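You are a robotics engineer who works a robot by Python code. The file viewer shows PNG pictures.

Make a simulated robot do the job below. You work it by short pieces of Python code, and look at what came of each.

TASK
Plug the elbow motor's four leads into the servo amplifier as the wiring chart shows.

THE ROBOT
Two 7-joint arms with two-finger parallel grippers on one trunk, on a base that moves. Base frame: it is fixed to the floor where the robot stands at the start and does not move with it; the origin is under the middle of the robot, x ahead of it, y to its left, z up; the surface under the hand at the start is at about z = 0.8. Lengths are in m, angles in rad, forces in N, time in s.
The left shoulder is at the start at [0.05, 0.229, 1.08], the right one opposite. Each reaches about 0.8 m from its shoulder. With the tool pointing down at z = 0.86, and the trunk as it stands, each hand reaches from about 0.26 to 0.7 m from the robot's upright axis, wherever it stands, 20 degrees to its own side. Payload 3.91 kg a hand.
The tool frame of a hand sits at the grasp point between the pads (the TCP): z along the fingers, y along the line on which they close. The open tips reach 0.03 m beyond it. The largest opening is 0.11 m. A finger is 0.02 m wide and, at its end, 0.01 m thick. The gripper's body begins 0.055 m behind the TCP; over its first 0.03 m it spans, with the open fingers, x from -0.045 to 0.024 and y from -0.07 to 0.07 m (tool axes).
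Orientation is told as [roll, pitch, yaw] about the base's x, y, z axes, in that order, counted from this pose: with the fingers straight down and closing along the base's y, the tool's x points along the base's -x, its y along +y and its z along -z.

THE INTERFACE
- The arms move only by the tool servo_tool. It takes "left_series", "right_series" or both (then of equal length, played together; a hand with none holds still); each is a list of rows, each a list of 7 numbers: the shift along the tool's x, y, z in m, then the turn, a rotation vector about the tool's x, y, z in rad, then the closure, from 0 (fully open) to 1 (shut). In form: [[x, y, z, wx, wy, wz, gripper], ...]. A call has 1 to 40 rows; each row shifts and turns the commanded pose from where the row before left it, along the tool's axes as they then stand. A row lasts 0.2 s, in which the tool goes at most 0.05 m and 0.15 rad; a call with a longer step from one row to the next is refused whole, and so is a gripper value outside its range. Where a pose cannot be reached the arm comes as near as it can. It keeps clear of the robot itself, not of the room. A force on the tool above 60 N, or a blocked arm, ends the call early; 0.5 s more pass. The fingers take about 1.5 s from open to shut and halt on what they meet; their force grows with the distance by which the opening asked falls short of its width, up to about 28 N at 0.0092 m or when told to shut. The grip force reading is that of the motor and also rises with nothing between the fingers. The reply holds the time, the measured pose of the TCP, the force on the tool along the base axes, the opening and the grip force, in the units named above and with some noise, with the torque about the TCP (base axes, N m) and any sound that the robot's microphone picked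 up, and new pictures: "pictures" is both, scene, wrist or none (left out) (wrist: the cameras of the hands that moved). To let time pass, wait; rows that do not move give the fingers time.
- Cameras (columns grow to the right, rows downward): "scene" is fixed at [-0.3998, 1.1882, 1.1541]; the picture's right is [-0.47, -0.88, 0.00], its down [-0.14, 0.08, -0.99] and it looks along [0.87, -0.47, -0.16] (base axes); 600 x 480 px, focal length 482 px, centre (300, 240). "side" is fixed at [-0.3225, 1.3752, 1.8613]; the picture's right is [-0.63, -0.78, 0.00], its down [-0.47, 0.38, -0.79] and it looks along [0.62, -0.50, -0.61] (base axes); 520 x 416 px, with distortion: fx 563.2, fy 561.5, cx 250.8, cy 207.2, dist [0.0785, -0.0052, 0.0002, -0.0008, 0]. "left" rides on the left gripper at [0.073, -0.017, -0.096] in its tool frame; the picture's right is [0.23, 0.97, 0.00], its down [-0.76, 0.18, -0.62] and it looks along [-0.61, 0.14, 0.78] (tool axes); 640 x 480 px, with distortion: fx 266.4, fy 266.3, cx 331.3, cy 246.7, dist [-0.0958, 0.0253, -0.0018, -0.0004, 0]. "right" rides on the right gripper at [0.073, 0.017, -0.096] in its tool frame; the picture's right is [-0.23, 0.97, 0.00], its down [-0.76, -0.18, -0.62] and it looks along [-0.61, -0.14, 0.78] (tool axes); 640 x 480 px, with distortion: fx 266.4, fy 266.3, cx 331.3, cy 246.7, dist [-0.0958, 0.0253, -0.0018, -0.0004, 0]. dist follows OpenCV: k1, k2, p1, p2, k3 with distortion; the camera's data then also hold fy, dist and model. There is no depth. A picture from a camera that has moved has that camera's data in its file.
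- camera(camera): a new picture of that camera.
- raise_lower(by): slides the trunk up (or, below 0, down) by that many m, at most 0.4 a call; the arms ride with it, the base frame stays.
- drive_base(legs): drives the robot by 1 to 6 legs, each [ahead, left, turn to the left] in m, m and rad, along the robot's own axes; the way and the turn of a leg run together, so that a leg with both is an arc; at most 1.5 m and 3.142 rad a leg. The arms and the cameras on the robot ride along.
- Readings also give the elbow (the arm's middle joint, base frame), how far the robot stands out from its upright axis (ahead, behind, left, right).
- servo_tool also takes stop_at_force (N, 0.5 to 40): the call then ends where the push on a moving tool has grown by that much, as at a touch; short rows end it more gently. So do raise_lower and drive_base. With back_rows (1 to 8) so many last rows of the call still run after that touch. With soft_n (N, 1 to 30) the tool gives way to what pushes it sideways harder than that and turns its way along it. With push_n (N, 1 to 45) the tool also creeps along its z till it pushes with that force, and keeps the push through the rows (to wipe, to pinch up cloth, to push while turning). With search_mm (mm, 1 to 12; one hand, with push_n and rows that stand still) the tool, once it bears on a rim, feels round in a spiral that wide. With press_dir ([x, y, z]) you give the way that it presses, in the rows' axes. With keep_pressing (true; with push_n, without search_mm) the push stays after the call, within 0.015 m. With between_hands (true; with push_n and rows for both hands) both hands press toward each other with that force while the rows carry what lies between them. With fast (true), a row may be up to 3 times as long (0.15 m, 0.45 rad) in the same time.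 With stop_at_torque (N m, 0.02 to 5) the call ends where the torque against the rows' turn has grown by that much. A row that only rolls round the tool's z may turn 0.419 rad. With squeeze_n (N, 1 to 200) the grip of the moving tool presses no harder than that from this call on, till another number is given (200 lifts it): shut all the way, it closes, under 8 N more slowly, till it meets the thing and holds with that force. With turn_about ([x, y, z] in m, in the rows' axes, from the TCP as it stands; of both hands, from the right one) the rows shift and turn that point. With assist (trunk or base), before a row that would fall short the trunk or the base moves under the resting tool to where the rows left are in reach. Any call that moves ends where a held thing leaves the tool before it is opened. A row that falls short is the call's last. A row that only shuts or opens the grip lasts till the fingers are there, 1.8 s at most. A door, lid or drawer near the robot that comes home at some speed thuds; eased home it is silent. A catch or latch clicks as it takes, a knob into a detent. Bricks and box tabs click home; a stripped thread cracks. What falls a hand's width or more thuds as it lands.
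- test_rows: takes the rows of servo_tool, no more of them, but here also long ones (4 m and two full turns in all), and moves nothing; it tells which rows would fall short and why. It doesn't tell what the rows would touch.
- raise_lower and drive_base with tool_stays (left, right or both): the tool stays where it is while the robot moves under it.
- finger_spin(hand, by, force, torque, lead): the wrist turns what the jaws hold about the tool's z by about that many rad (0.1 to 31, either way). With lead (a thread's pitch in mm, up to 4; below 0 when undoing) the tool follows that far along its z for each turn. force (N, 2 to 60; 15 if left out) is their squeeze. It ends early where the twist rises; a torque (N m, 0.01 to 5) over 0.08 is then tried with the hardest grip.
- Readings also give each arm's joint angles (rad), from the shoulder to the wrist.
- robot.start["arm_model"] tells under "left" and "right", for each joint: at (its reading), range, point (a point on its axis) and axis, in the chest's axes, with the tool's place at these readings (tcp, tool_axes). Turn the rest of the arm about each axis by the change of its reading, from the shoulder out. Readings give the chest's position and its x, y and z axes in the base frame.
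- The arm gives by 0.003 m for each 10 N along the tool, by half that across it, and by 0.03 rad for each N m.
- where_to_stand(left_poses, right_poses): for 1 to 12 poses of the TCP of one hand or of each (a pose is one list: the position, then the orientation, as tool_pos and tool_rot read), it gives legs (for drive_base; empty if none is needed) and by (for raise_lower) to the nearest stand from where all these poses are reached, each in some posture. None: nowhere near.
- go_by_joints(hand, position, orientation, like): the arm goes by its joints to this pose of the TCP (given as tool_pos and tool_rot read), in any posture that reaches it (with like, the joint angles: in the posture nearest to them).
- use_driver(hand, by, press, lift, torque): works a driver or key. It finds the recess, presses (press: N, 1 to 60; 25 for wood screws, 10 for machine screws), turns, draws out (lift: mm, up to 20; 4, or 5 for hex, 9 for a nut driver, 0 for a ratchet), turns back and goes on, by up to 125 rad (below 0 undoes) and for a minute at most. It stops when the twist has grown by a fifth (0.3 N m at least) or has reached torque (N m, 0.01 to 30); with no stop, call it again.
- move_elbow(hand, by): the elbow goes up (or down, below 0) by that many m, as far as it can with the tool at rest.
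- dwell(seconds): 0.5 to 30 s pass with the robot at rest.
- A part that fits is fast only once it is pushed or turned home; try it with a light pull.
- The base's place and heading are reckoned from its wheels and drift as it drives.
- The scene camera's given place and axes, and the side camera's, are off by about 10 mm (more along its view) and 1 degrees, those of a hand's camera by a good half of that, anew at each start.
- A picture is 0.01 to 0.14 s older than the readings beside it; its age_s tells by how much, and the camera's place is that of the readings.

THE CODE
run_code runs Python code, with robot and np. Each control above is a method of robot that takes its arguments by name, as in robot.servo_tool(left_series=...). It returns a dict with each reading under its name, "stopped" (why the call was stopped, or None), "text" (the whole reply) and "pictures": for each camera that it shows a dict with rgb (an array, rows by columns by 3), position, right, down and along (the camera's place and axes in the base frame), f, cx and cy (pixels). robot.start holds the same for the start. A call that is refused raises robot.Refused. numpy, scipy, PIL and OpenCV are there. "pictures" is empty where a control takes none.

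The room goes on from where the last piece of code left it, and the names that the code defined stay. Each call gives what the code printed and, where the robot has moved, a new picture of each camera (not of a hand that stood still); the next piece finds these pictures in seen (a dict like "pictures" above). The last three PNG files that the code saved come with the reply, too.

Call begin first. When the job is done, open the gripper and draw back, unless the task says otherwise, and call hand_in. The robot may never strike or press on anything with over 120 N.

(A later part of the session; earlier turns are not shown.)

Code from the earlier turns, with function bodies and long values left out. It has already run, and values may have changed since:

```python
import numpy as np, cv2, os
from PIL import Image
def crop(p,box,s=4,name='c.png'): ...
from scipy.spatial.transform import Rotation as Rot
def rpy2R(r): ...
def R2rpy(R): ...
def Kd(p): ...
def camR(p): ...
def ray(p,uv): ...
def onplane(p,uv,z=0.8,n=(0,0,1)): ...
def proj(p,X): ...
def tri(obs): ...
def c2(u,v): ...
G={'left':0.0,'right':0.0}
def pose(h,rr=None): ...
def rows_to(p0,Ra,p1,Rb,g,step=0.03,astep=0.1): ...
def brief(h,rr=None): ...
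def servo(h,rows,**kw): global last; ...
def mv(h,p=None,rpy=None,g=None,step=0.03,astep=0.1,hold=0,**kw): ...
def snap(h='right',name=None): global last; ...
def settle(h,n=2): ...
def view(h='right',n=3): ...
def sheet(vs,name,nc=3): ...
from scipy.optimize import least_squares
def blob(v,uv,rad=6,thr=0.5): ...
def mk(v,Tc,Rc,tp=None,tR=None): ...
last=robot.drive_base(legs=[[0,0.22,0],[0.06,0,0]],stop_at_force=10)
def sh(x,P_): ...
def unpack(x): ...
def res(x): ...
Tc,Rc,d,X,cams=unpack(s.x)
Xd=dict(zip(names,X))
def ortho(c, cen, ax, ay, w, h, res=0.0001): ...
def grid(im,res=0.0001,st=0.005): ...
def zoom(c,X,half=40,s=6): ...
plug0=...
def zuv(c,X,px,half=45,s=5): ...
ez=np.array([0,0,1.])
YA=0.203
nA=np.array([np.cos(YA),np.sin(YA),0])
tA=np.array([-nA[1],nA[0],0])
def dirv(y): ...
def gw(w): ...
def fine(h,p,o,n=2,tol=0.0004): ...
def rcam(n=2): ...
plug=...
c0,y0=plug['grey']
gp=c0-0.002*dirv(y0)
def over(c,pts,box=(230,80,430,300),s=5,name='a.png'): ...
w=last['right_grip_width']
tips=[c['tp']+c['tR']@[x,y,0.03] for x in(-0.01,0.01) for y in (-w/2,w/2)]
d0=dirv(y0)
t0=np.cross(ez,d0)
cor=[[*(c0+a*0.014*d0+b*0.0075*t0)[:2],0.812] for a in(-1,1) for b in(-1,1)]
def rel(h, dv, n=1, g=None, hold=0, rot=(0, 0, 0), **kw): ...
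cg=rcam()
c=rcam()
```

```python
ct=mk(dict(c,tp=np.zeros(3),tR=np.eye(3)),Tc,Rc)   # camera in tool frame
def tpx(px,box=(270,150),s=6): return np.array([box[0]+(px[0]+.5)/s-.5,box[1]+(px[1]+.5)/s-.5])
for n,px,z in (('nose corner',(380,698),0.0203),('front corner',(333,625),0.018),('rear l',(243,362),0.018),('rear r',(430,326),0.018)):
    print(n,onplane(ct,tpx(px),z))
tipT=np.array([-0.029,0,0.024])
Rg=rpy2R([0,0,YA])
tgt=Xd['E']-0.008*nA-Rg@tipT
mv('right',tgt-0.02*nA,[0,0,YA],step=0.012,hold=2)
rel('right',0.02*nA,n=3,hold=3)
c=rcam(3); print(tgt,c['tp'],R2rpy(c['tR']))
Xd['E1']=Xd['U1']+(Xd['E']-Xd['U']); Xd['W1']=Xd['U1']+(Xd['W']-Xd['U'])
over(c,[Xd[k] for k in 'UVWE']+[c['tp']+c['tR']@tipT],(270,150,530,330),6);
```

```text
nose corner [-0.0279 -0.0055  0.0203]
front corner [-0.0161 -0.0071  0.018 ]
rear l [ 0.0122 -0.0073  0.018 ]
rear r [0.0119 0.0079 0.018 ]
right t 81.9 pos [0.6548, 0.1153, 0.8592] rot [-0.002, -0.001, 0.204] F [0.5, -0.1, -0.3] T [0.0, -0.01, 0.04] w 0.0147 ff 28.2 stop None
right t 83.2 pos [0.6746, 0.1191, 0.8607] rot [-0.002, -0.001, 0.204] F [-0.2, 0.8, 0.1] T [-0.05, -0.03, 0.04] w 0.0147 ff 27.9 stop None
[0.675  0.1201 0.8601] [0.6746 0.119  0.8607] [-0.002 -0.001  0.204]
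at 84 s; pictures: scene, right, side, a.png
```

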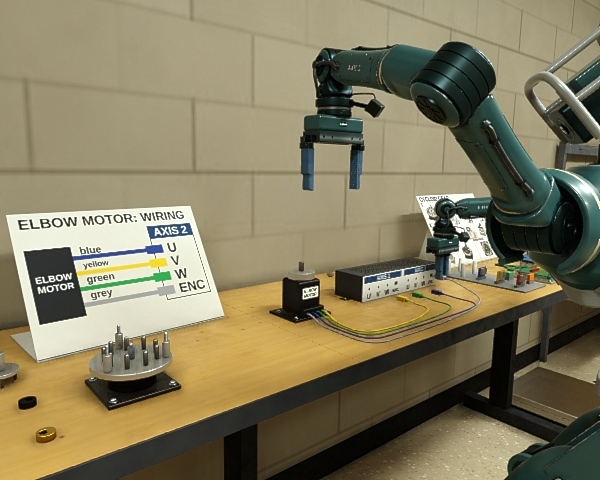

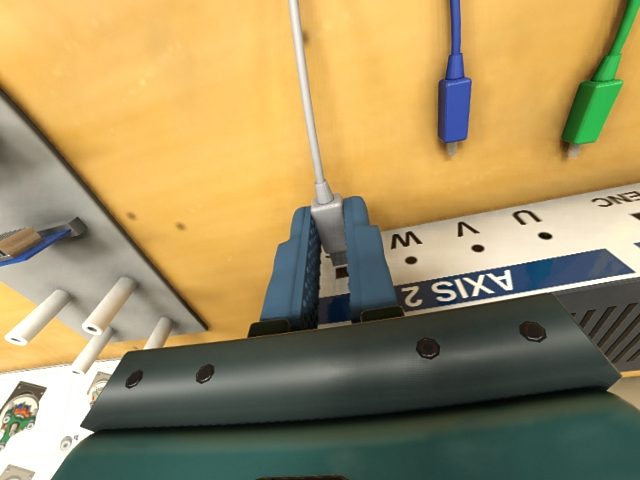

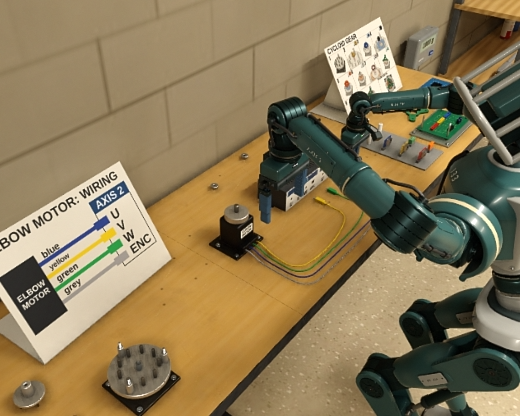

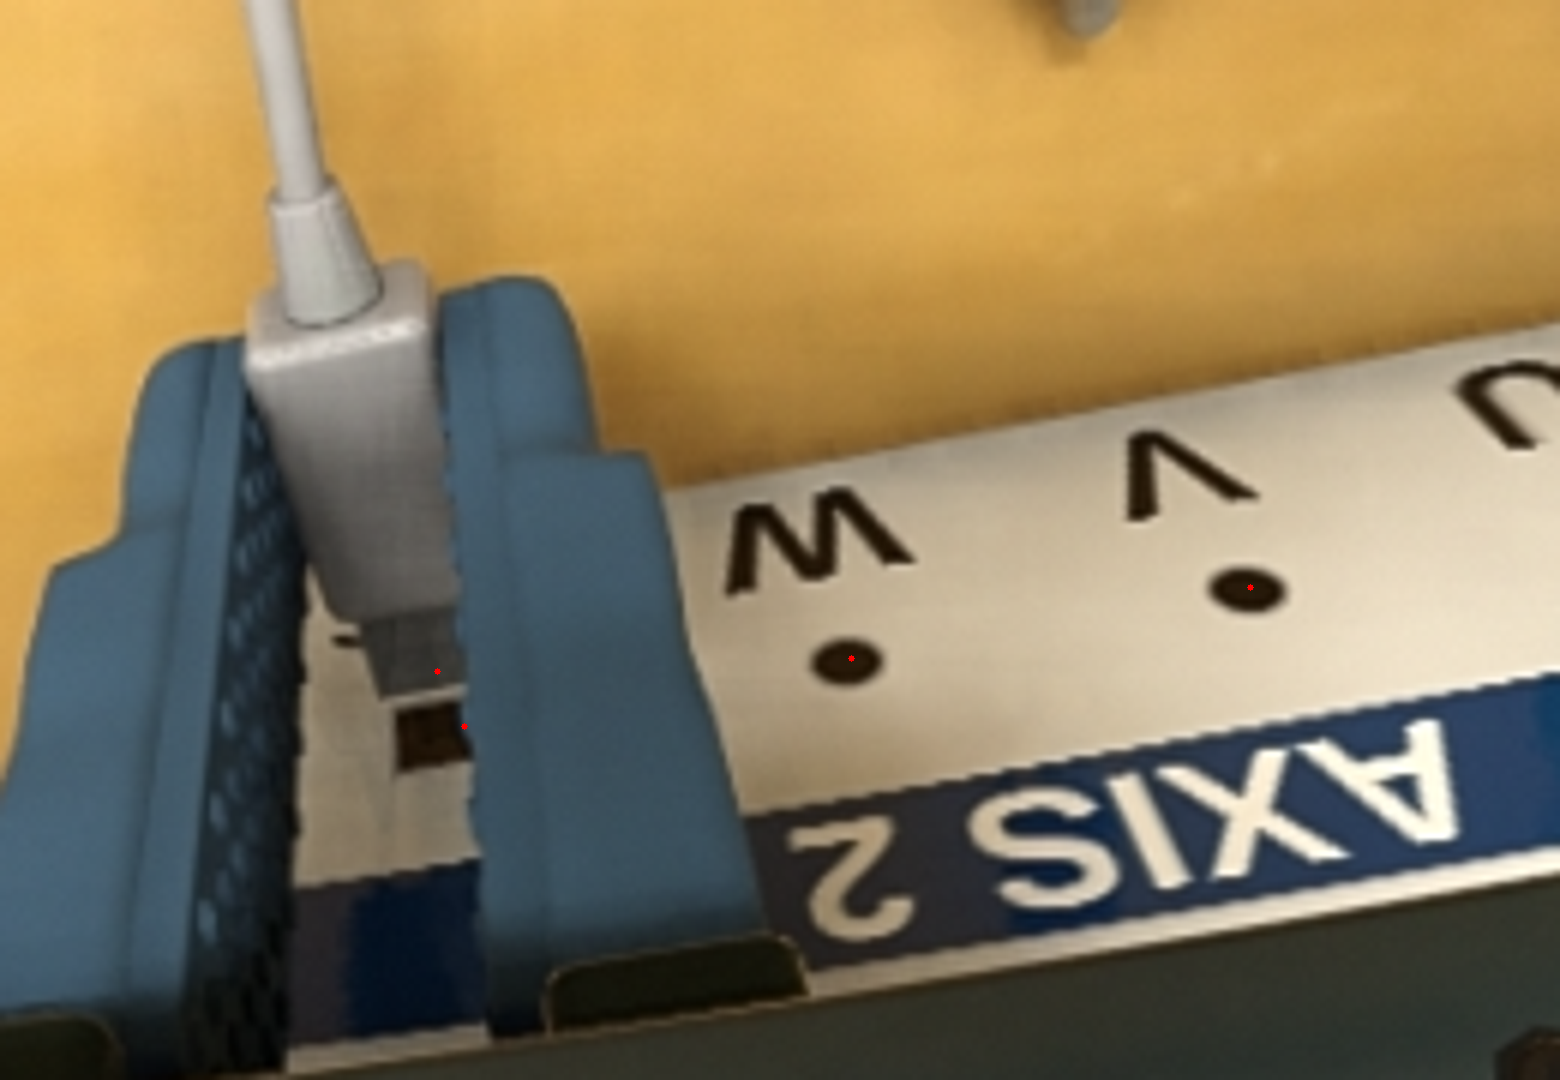

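```python
def refine(c,keys,verbose=True):
    o=[]
    for k in keys:
        uv=proj(c,Xd[k])
        if not(15<uv[0]<625 and 15<uv[1]<465): continue
        b=blob(c,uv,14 if k[0]=='E' else 11)
        if np.linalg.norm(b-uv)<4: o.append((k,b))
        else: print('skip',k,b-uv)
    f=lambda x: mk(c,Tc,Rc,c['tp']+x[:3],Rot.from_rotvec(x[3:]).as_matrix()@c['tR'])
    s_=least_squares(lambda x:np.concatenate([np.ravel([(proj(f(x),Xd[k])-b)/0.15 for k,b in o]),x[:3]/0.0006,x[3:]/0.0015]),np.zeros(6),x_scale=0.001,loss='soft_l1')
    q=f(s_.x); q['tp']=c['tp']+s_.x[:3]; q['tR']=Rot.from_rotvec(s_.x[3:]).as_matrix()@c['tR']
    if verbose: print('refine',[k for k,b in o],s_.x,'res',np.abs(s_.fun[:2*len(o)]).max()*0.15)
    return q
MA=np.array([nA,tA,ez])
def tiperr(q,sock): 
    e=MA@(q['tp']+q['tR']@tipT-Xd[sock]); print('tip - socket (in, left, up) mm',e*1000,'rpy',R2rpy(q['tR'])); return e
tipT=np.array([-0.028,0.0002,0.024])
KE=['U','V','W','k2','k3']
q=refine(c,KE); e=tiperr(q,'E')
rel('right',MA.T@(np.array([-0.003,0,0])-e),n=2,hold=3)
q=refine(rcam(),KE); e=tiperr(q,'E')
over(q,[Xd[k] for k in 'UVWE']+[q['tp']+q['tR']@tipT],(290,190,430,310),8);
```

```text
refine ['U', 'V', 'W', 'k2', 'k3'] [-0.0002  0.0005 -0.0004 -0.0002  0.0002 -0.0008] res 0.12644389983654492
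tip - socket (in, left, up) mm [-9.6013 -0.3068  0.2681] rpy [-0.0021 -0.0007  0.2032]
right t 85.2 pos [0.681, 0.1217, 0.8599] rot [-0.002, -0.001, 0.204] F [-0.5, 0.2, -0.6] T [0.01, 0.0, 0.01] w 0.0147 ff 27.6 stop None
refine ['U', 'V', 'W', 'k2', 'k3'] [-0.0005 -0.0001 -0.0007 -0.0006  0.0003 -0.0001] res 0.12345632913689997
tip - socket (in, left, up) mm [-3.3019  0.3737 -0.8258] rpy [-0.0025 -0.0005  0.2029]
at 86 s; pictures: scene, right, side, a.png
```

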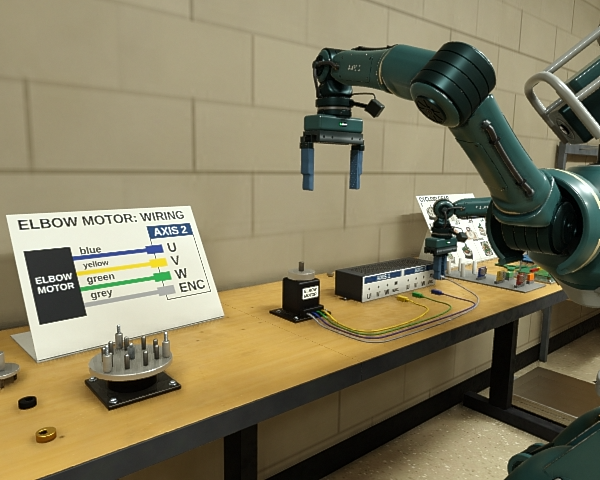

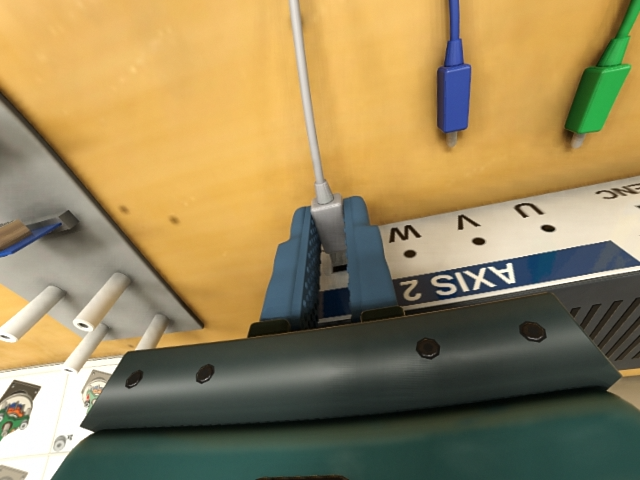

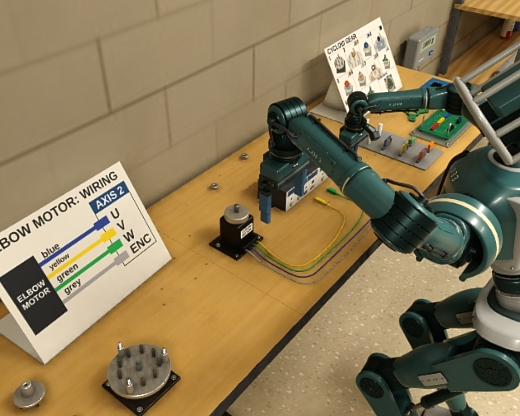

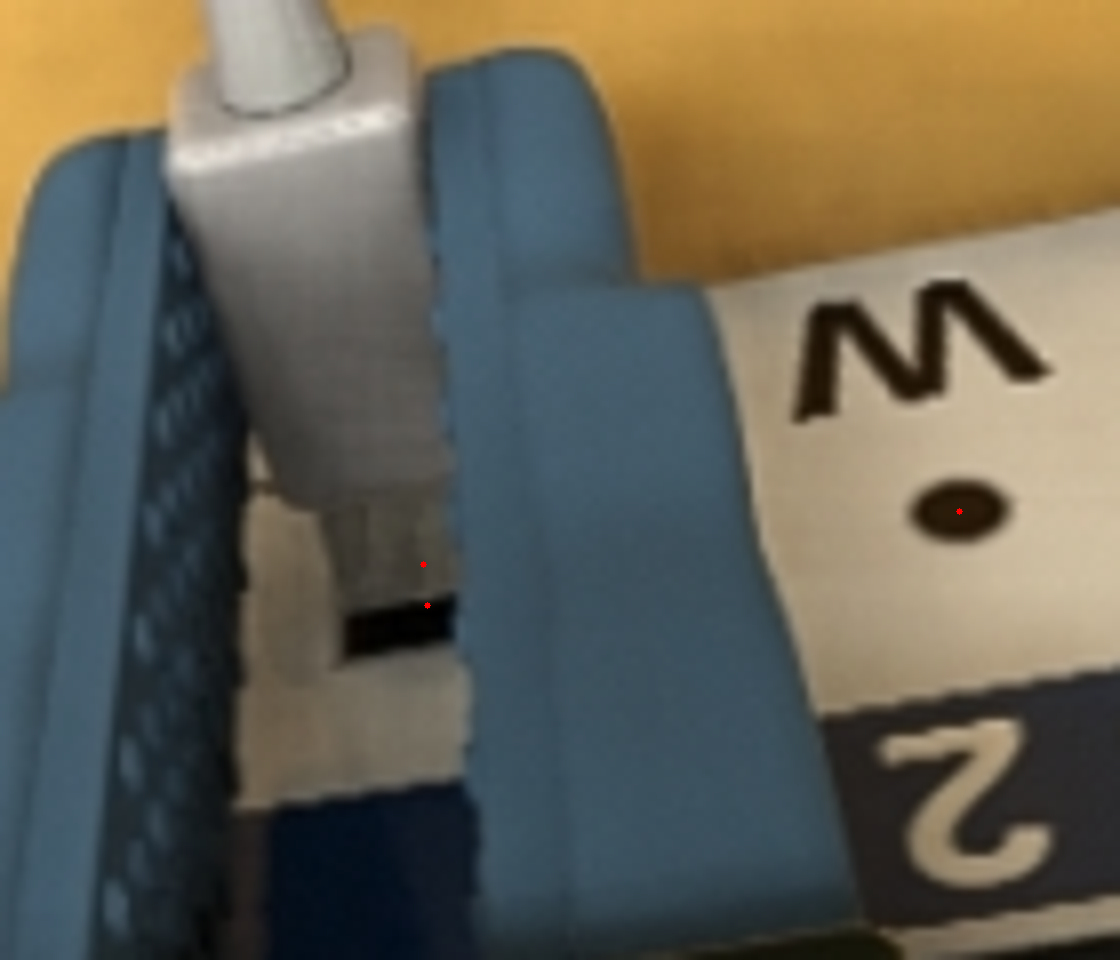

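```python
rel('right',MA.T@np.array([0.001,-0.0003,0.0006]),hold=3)
q=refine(rcam(),KE); e=tiperr(q,'E')
rel('right',0.014*nA,n=14,stop_at_force=4)
print(last['text'].split('right_tool_pos')[1])
q=refine(rcam(),KE); e=tiperr(q,'E'); print(last['right_mean force'])
over(q,[],(290,190,430,310),8);
```

```text
right t 86.7 pos [0.6822, 0.1209, 0.8595] rot [-0.002, -0.001, 0.202] F [0.4, -0.2, -0.1] T [-0.02, 0.01, -0.01] w 0.0147 ff 28.1 stop None
refine ['U', 'V', 'W', 'k2', 'k3'] [-0.0009  0.     -0.0003 -0.0004  0.0005 -0.001 ] res 0.1095594145683947
tip - socket (in, left, up) mm [-2.587  -0.2852 -0.9   ] rpy [-0.0023 -0.0005  0.203 ]
right t 89.2 pos [0.6872, 0.1222, 0.8607] rot [-0.003, 0.005, 0.204] F [0.0, -0.3, -0.4] T [0.0, 0.0, 0.02] w 0.0147 ff 27.9 stop stopped in row 7 (right hand): the force on the tool changed by as much as was asked; the commanded pose now lies on the row's line, as far along as the tool got
: [0.6872, 0.1222, 0.8607]
right_tool_rot: [-0.003, 0.005, 0.204]
right_ft_force: [0.0, -0.3, -0.4]
right_torque: [0.0, 0.0, 0.02]
right_grip_width: 0.0147
right_finger_force: 27.9
right_joint angles: [1.557, 0.707, -1.649, 1.356, -1.562, 1.485, -2.492]
right_elbow: [0.4742, -0.0896, 1.0739]
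right joints allow a turn about the tool's z of: [5.411, -0.349]
trunk travel left (down, up): [-0.302, 0.201]
robot x, y, heading: [0.1003, 0.2548, 0.204]
stands out: [0.596, 0.295, 0.54, 0.48]
chest position: [0.0991, 0.2558, 1.082]
chest axes: [[0.9789, 0.2042, 0.0], [-0.2042, 0.9789, 0.0], [0.0, 0.0, 1.0]]
stopped in row 7 (right hand): the force on the tool changed by as much as was asked; the commanded pose now lies on the row's line, as far along as the tool got
refine ['U', 'V', 'W', 'k2', 'k3'] [-0.0012 -0.0001  0.      0.0007  0.0003  0.0001] res 0.08457709948544334
tip - socket (in, left, up) mm [ 2.1673 -0.0871  0.5469] rpy [-0.0023  0.0032  0.2041]
[-0.44, -0.93, -0.39]
at 90 s; pictures: scene, right, side, a.png
```

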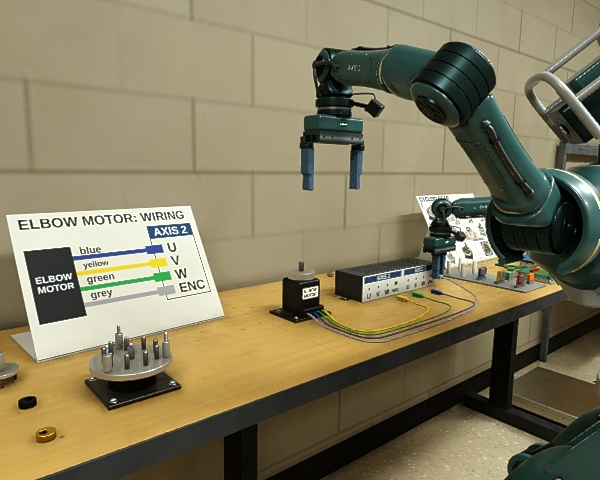

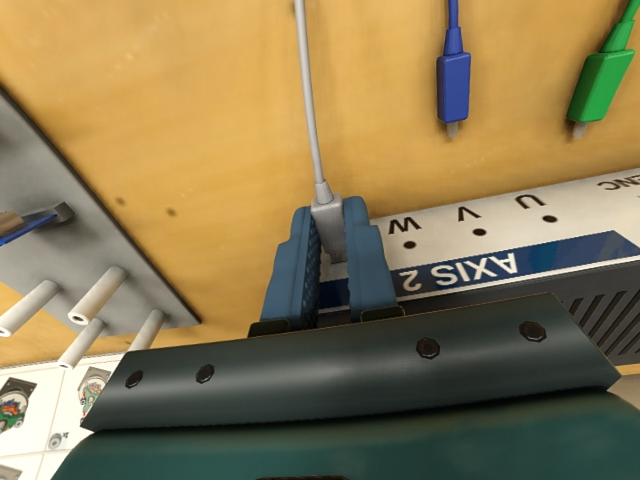

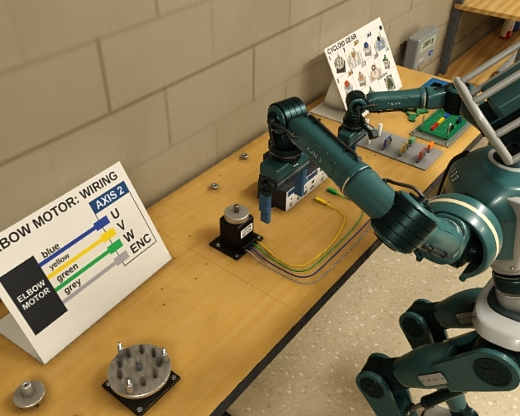

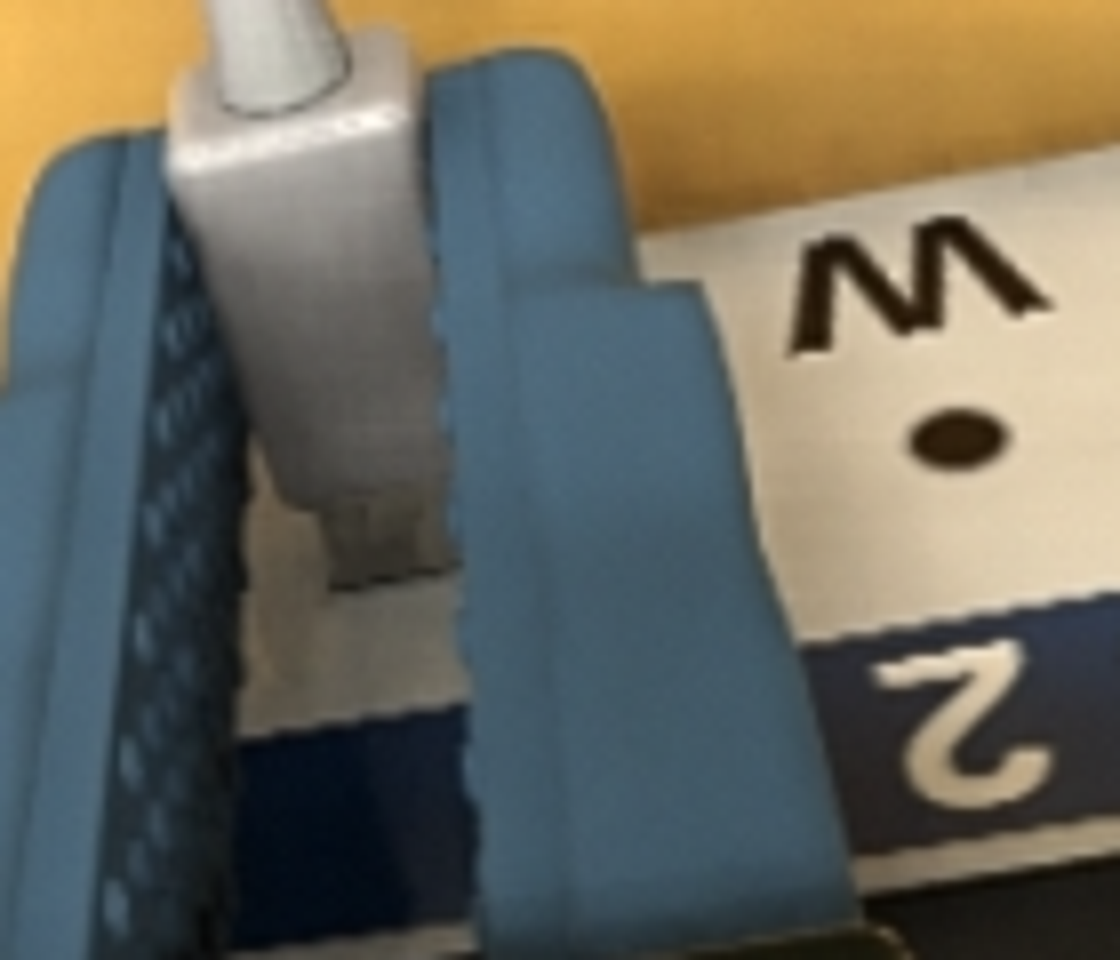

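```python
def sound(rr=None):
    rr=rr or last
    return [l for l in rr['text'].split('\n') if any(w in l.lower() for w in ('sound','click','heard','thud','snap','crack'))]
def push(sock,nmax=14,fmax=18,st=0.001,sgn=1):
    for i in range(nmax):
        _,R=pose('right'); dl=R.T@(sgn*st*nA)
        servo('right',[[*map(float,dl),0,0,0,G['right']]]+[[0,0,0,0,0,0,G['right']]]*3)
        F=MA@np.array(last.get('right_mean force',last['right_ft_force'])); p,R=pose('right')
        print(i,'tip',np.round(MA@(p+R@tipT-Xd[sock])*1000,1),'F',np.round(F,1),'T',last['right_torque'],'pitch',last['right_tool_rot'][1],last['right_grip_width'],sound(),last['stopped'])
        if np.linalg.norm(F)>fmax or last['stopped']: break
push('E')
q=refine(rcam(),KE); e=tiperr(q,'E')
over(q,[],(290,190,430,310),8);
```

```text
0 tip [ 3.3 -0.3  0.6] F [-2.3  0.7  1.7] T [0.03, 0.03, 0.03] pitch 0.002 0.0147 [] None
1 tip [4.  0.  0.1] F [-3.6  0.8  2.1] T [0.03, 0.03, -0.03] pitch 0.002 0.0147 [] None
2 tip [ 5.2  0.  -0.2] F [-3.1  0.7  2.6] T [0.01, 0.02, 0.0] pitch 0.002 0.0147 [] None
3 tip [ 5.6  0.  -0.2] F [-4.6  0.6  2.3] T [0.01, 0.06, 0.0] pitch 0.004 0.0147 [] None
4 tip [ 6.2  0.6 -0.6] F [-5.1  0.7  1.9] T [0.0, 0.06, 0.02] pitch 0.008 0.0147 [] None
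5 tip [ 6.7  0.6 -0.7] F [-6.8  1.7  2.5] T [0.05, 0.11, 0.02] pitch 0.01 0.0147 [] None
6 tip [ 5.6 -0.3 -0.6] F [-8.2  0.7  2.8] T [0.01, 0.12, 0.04] pitch 0.01 0.0147 [] None
7 tip [ 6.8 -0.2  0.8] F [-9.2 -0.3  3.1] T [-0.05, 0.15, -0.02] pitch 0.012 0.0147 [] None
8 tip [ 6.8 -1.2  0.7] F [-11.3   0.1   3.1] T [-0.03, 0.18, -0.03] pitch 0.013 0.0147 [] None
9 tip [ 9.6 -1.   1.2] F [-9.4  0.1  2.7] T [0.0, 0.17, -0.02] pitch 0.009 0.0147 [] None
10 tip [ 9.8 -0.2  0.4] F [-9.2 -0.1  2.3] T [-0.04, 0.18, 0.01] pitch 0.009 0.0147 ['heard: snap'] None
11 tip [10.  -0.1  0.4] F [-9.1  0.   2.9] T [-0.05, 0.15, -0.02] pitch 0.009 0.0147 [] None
12 tip [11.3  0.4 -0.1] F [-11.4  -0.4   3.1] T [-0.04, 0.18, -0.02] pitch 0.014 0.0147 [] None
13 tip [11.2  0.4 -0.1] F [-13.2  -0.3   2.8] T [-0.03, 0.23, 0.01] pitch 0.015 0.0147 [] None
refine ['U', 'V', 'W', 'k2', 'k3'] [-0.0001 -0.0004  0.0005 -0.0002  0.0003 -0.0007] res 0.10506002602542708
tip - socket (in, left, up) mm [11.0231 -0.0632  0.4371] rpy [-0.0022  0.0153  0.2053]
at 103 s; pictures: scene, right, side, a.png
```

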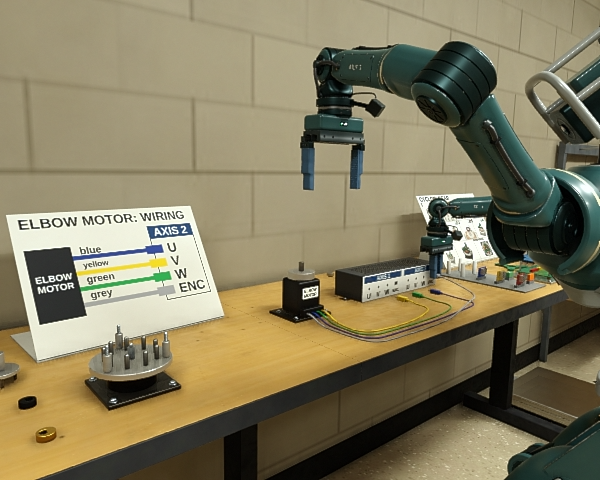

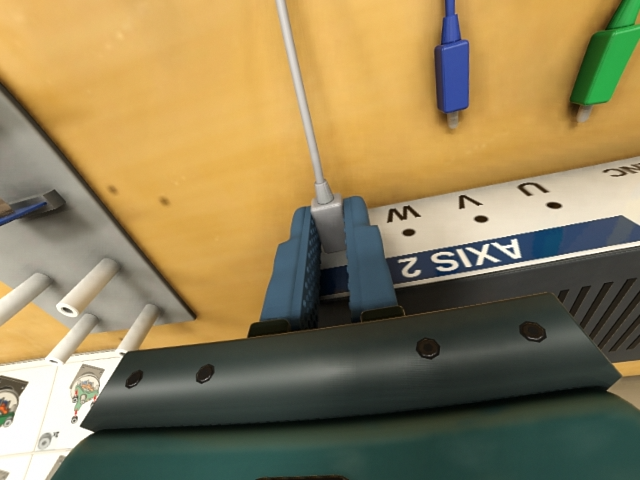

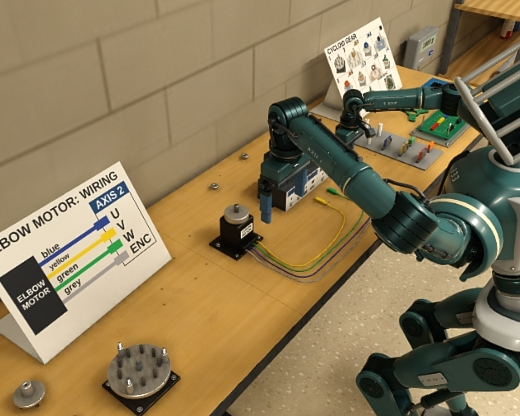

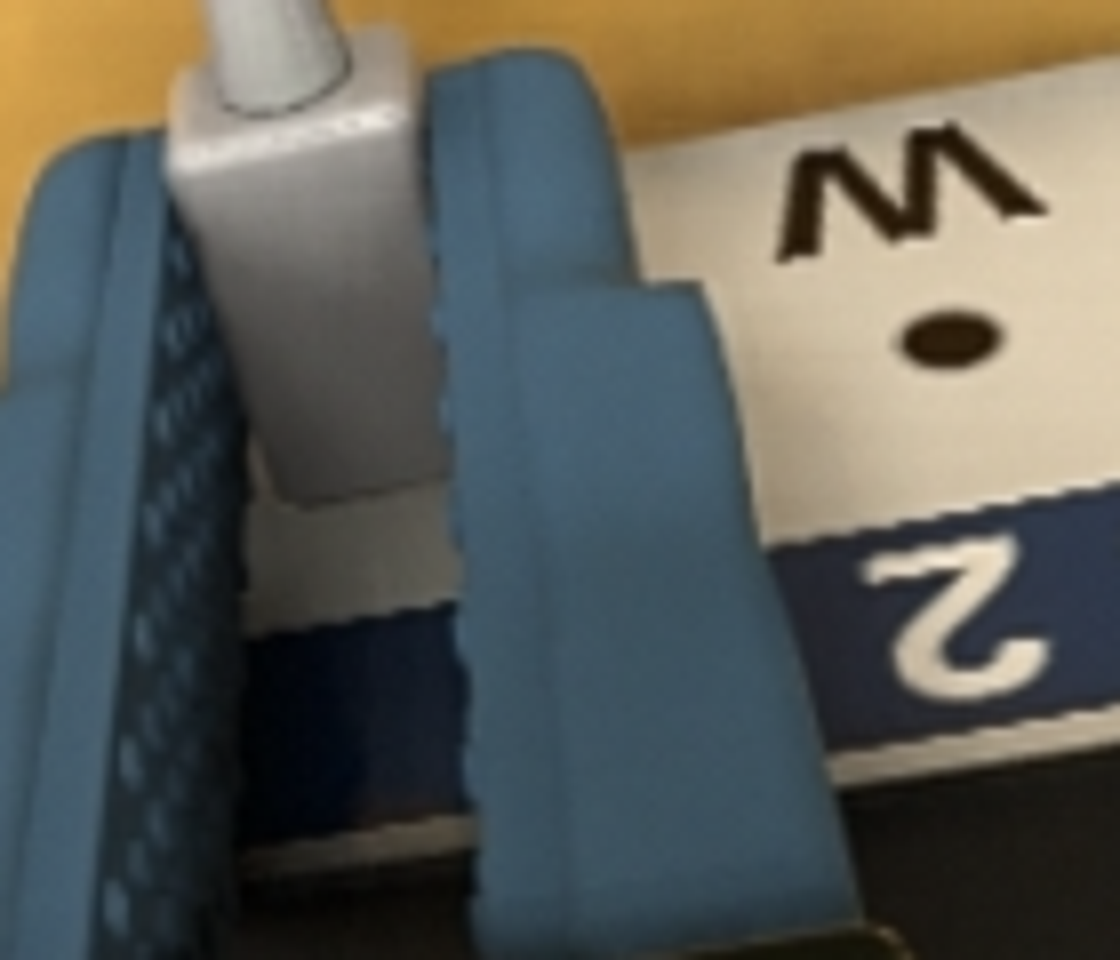

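```python
push('E',2,17)
def ease(sock,target=2.5,nmax=14):
    # back off until the axial force reaches target (+ = pulling)
    for i in range(nmax):
        _,R=pose('right'); F=MA@np.array(last.get('right_mean force',last['right_ft_force']))
        dv=-0.001*nA+ez*np.clip(F[2]*0.0001,-0.0003,0.0003)+tA*np.clip(F[1]*0.0001,-0.0003,0.0003)
        servo('right',[[*map(float,R.T@dv),0,0,0,G['right']]]+[[0,0,0,0,0,0,G['right']]]*3)
        F=MA@np.array(last['right_mean force']); p,R=pose('right')
        print(' back',i,'tip',np.round(MA@(p+R@tipT-Xd[sock])*1000,1),'F',np.round(F,1),sound())
        if F[0]>target: break
ease('E',2.0,12)
q=refine(rcam(),KE); e=tiperr(q,'E')
over(q,[],(290,190,430,310),8);
```

```text
0 tip [11.2  0.4 -0.1] F [-16.8  -0.3   3.8] T [-0.08, 0.23, -0.04] pitch 0.02 0.0147 [] None
 back 0 tip [11.3  0.5 -0.1] F [-13.5  -0.2   3.2] []
 back 1 tip [11.3  0.5 -0. ] F [-12.4   0.2   2.9] []
 back 2 tip [11.3  0.5 -0.1] F [-8.4  1.1  2.2] []
 back 3 tip [11.4  0.4  0.1] F [-5.7  0.4  2.2] []
 back 4 tip [11.2  0.3 -0.1] F [-2.4  1.5 -0.4] []
 back 5 tip [11.3  0.4 -0. ] F [ 0.3  1.7 -1. ] []
 back 6 tip [11.3  0.4 -0. ] F [ 1.6  2.3 -0.8] []
 back 7 tip [11.3  0.4  0. ] F [ 4.6  0.6 -0.6] []
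refine ['U', 'V', 'W', 'k2', 'k3'] [-0.0001 -0.0005  0.0005  0.0005  0.0004 -0.002 ] res 0.08095797883807165
tip - socket (in, left, up) mm [11.0011 -0.0779  0.5568] rpy [-0.0015 -0.0037  0.203 ]
at 112 s; pictures: scene, side, a.png
```

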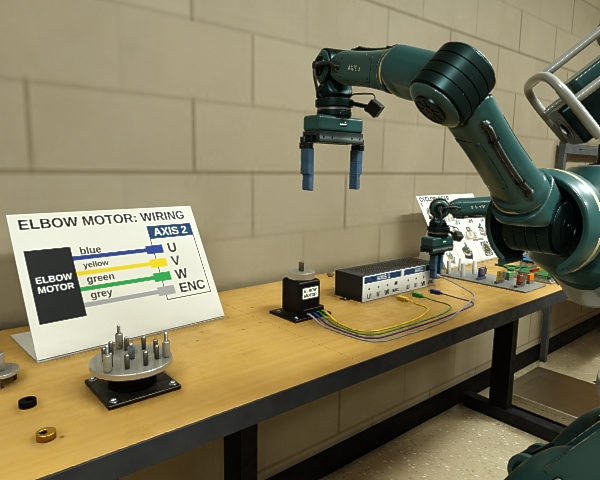

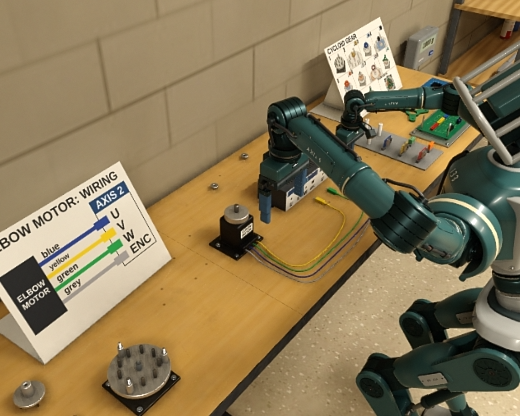

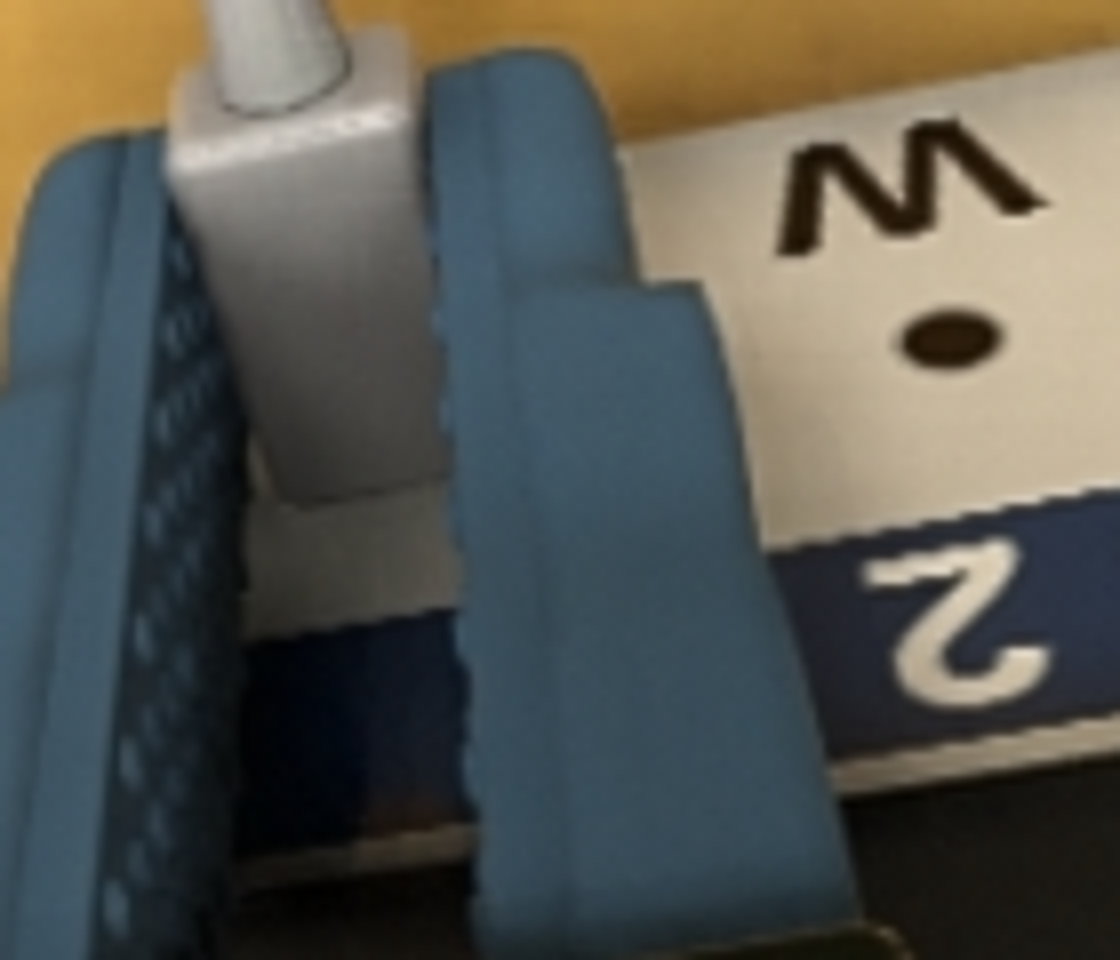

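```python
rel('right',0.002*nA,hold=3)
rel('right',[0,0,0],g=gw(0.032),hold=3)
rel('right',ez*0.035-0.004*nA,n=4,hold=1)
c0,y0=plug['blue']; gp=c0-0.002*dirv(y0)
mv('right',[gp[0],gp[1],0.895],[0,0,y0],hold=2,step=0.02)
cb=rcam(); Image.fromarray(cb['rgb']).save('b.png')
mv('right',[gp[0],gp[1],0.85],[0,0,y0],hold=3,step=0.012)
c=rcam()
def plugview(c,k,name='a.png'):
    c0,y0=plug[k]; d0=dirv(y0); t0=np.cross(ez,d0)
    im=grid(ortho(c,[c0[0],c0[1],0.812],-t0,d0,0.06,0.07)); 
    if name: Image.fromarray(im).save(name)
    return im
Image.fromarray(np.hstack([plugview(cb,'blue',None),plugview(c,'blue',None)])).save('a.png'); print(gp,c['tp'])
```

```text
right t 112.6 pos [0.6948, 0.1244, 0.8601] rot [-0.003, 0.001, 0.207] F [-0.4, -0.2, 0.4] T [0.02, -0.02, 0.0] w 0.0147 ff 27.9 stop None
right t 114.0 pos [0.6948, 0.1244, 0.8601] rot [-0.003, 0.001, 0.207] F [-0.4, -1.2, 0.2] T [0.0, 0.0, 0.0] w 0.0321 ff 0.2 stop None
right t 115.5 pos [0.6922, 0.1234, 0.8974] rot [-0.001, 0.002, 0.203] F [0.0, 0.4, 0.0] T [-0.01, -0.01, 0.01] w 0.0321 ff 0.1 stop None
right t 116.9 pos [0.6237, 0.1837, 0.893] rot [-0.004, 0.0, 0.163] F [-0.4, 0.8, -0.3] T [-0.07, -0.02, -0.02] w 0.0321 ff 0.0 stop None
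right t 119.0 pos [0.6262, 0.1833, 0.8494] rot [0.005, -0.004, 0.165] F [-0.4, 0.2, 0.8] T [-0.02, 0.02, -0.02] w 0.0321 ff 0.0 stop None
[0.6259 0.1834 0.81  ] [0.6261 0.1835 0.8496]
at 120 s; pictures: scene, right, side, b.png, a.png
```

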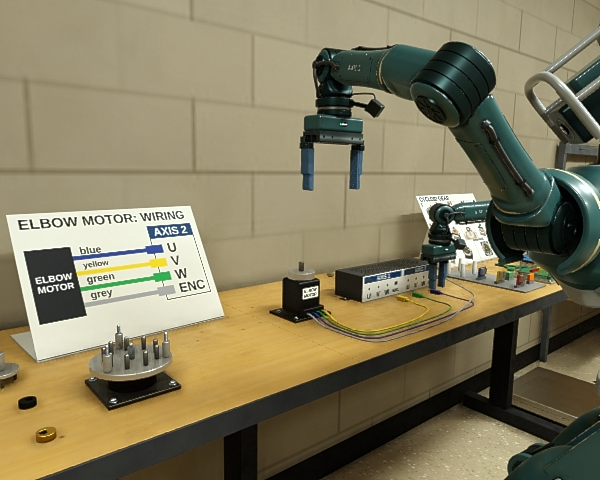

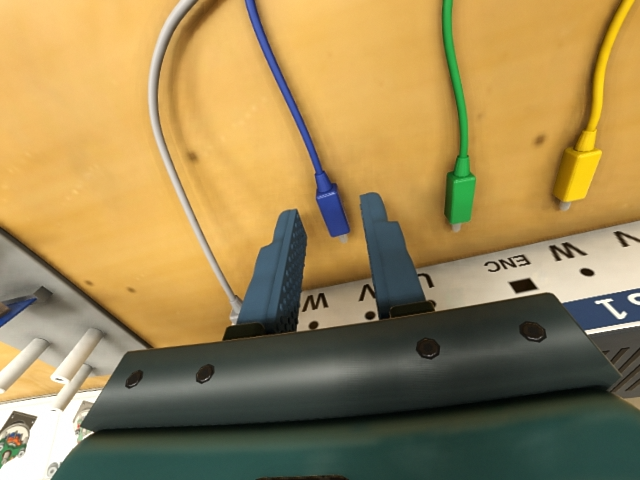

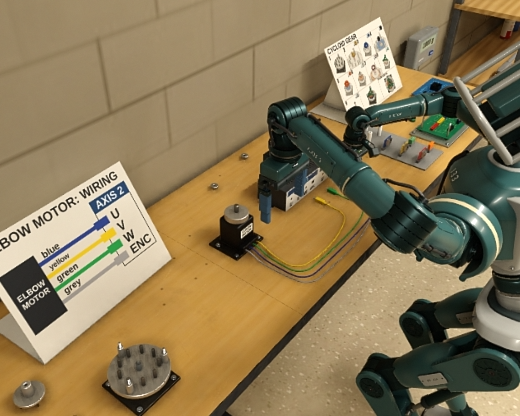

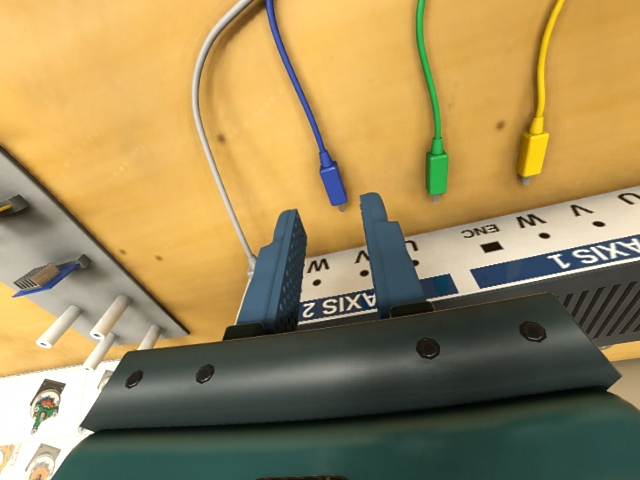

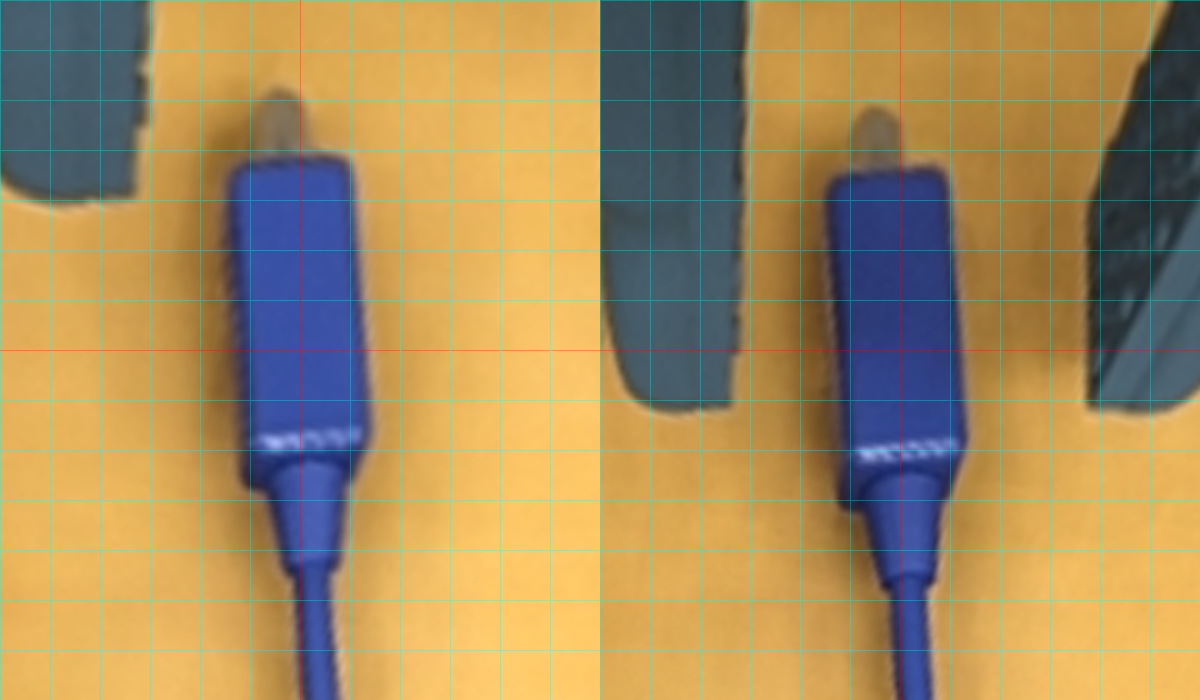

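```python
def upd(k,fwd,left,dyaw):
    c0,y0=plug[k]; d0=dirv(y0); plug[k]=(c0+fwd*d0+left*np.cross(ez,d0),y0+dyaw)
def grab(k):
    global cg,ch
    c0,y0=plug[k]; gp=c0-0.002*dirv(y0)
    mv('right',[gp[0],gp[1],0.836],[0,0,y0],step=0.005,hold=3,stop_at_force=4)
    assert last['stopped'] is None
    rel('right',[0,0,-0.009],n=12,stop_at_force=2.5)
    assert last['stopped'] and last['right_tool_pos'][2]<0.8315
    rel('right',[0,0,0.001],hold=1)
    rel('right',[0,0,0],g=1.0,hold=3)
    cg=rcam()
    rel('right',[0,0,0.031],n=5,hold=3)
    ch=rcam()
    Image.fromarray(np.hstack([over(cg,[],(270,150,410,300),6,None),over(ch,[],(270,150,410,300),6,None)])).save('a.png')
    print(cg['tp'],ch['tp'])
upd('blue',0.004,0.0002,0.068)
grab('blue')
```

```text
right t 121.0 pos [0.6304, 0.1841, 0.8354] rot [0.0, 0.003, 0.232] F [0.0, -0.3, 0.6] T [-0.01, 0.02, -0.01] w 0.0321 ff 0.1 stop None
right t 124.2 pos [0.6302, 0.1841, 0.8297] rot [-0.003, 0.0, 0.231] F [0.6, -1.1, 0.6] T [-0.01, -0.01, -0.02] w 0.0321 ff 0.0 stop stopped in row 12 (right hand): the force on the tool changed by as much as was asked; the commanded pose now lies on the row's line, as far along as the tool got
right t 124.6 pos [0.6307, 0.1834, 0.8308] rot [-0.001, 0.003, 0.232] F [0.9, 0.3, 0.0] T [-0.02, 0.01, 0.0] w 0.0321 ff 0.1 stop None
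right t 126.0 pos [0.6306, 0.1834, 0.8309] rot [0.0, 0.001, 0.242] F [-0.6, 0.3, 0.0] T [0.0, 0.01, 0.02] w 0.0119 ff 27.8 stop None
right t 128.3 pos [0.631, 0.1846, 0.8625] rot [0.0, 0.002, 0.242] F [0.2, 0.6, 0.2] T [0.01, -0.01, 0.04] w 0.0119 ff 28.1 stop None
[0.6306 0.1834 0.8309] [0.631  0.1847 0.8625]
at 129 s; pictures: scene, right, side, a.png
```

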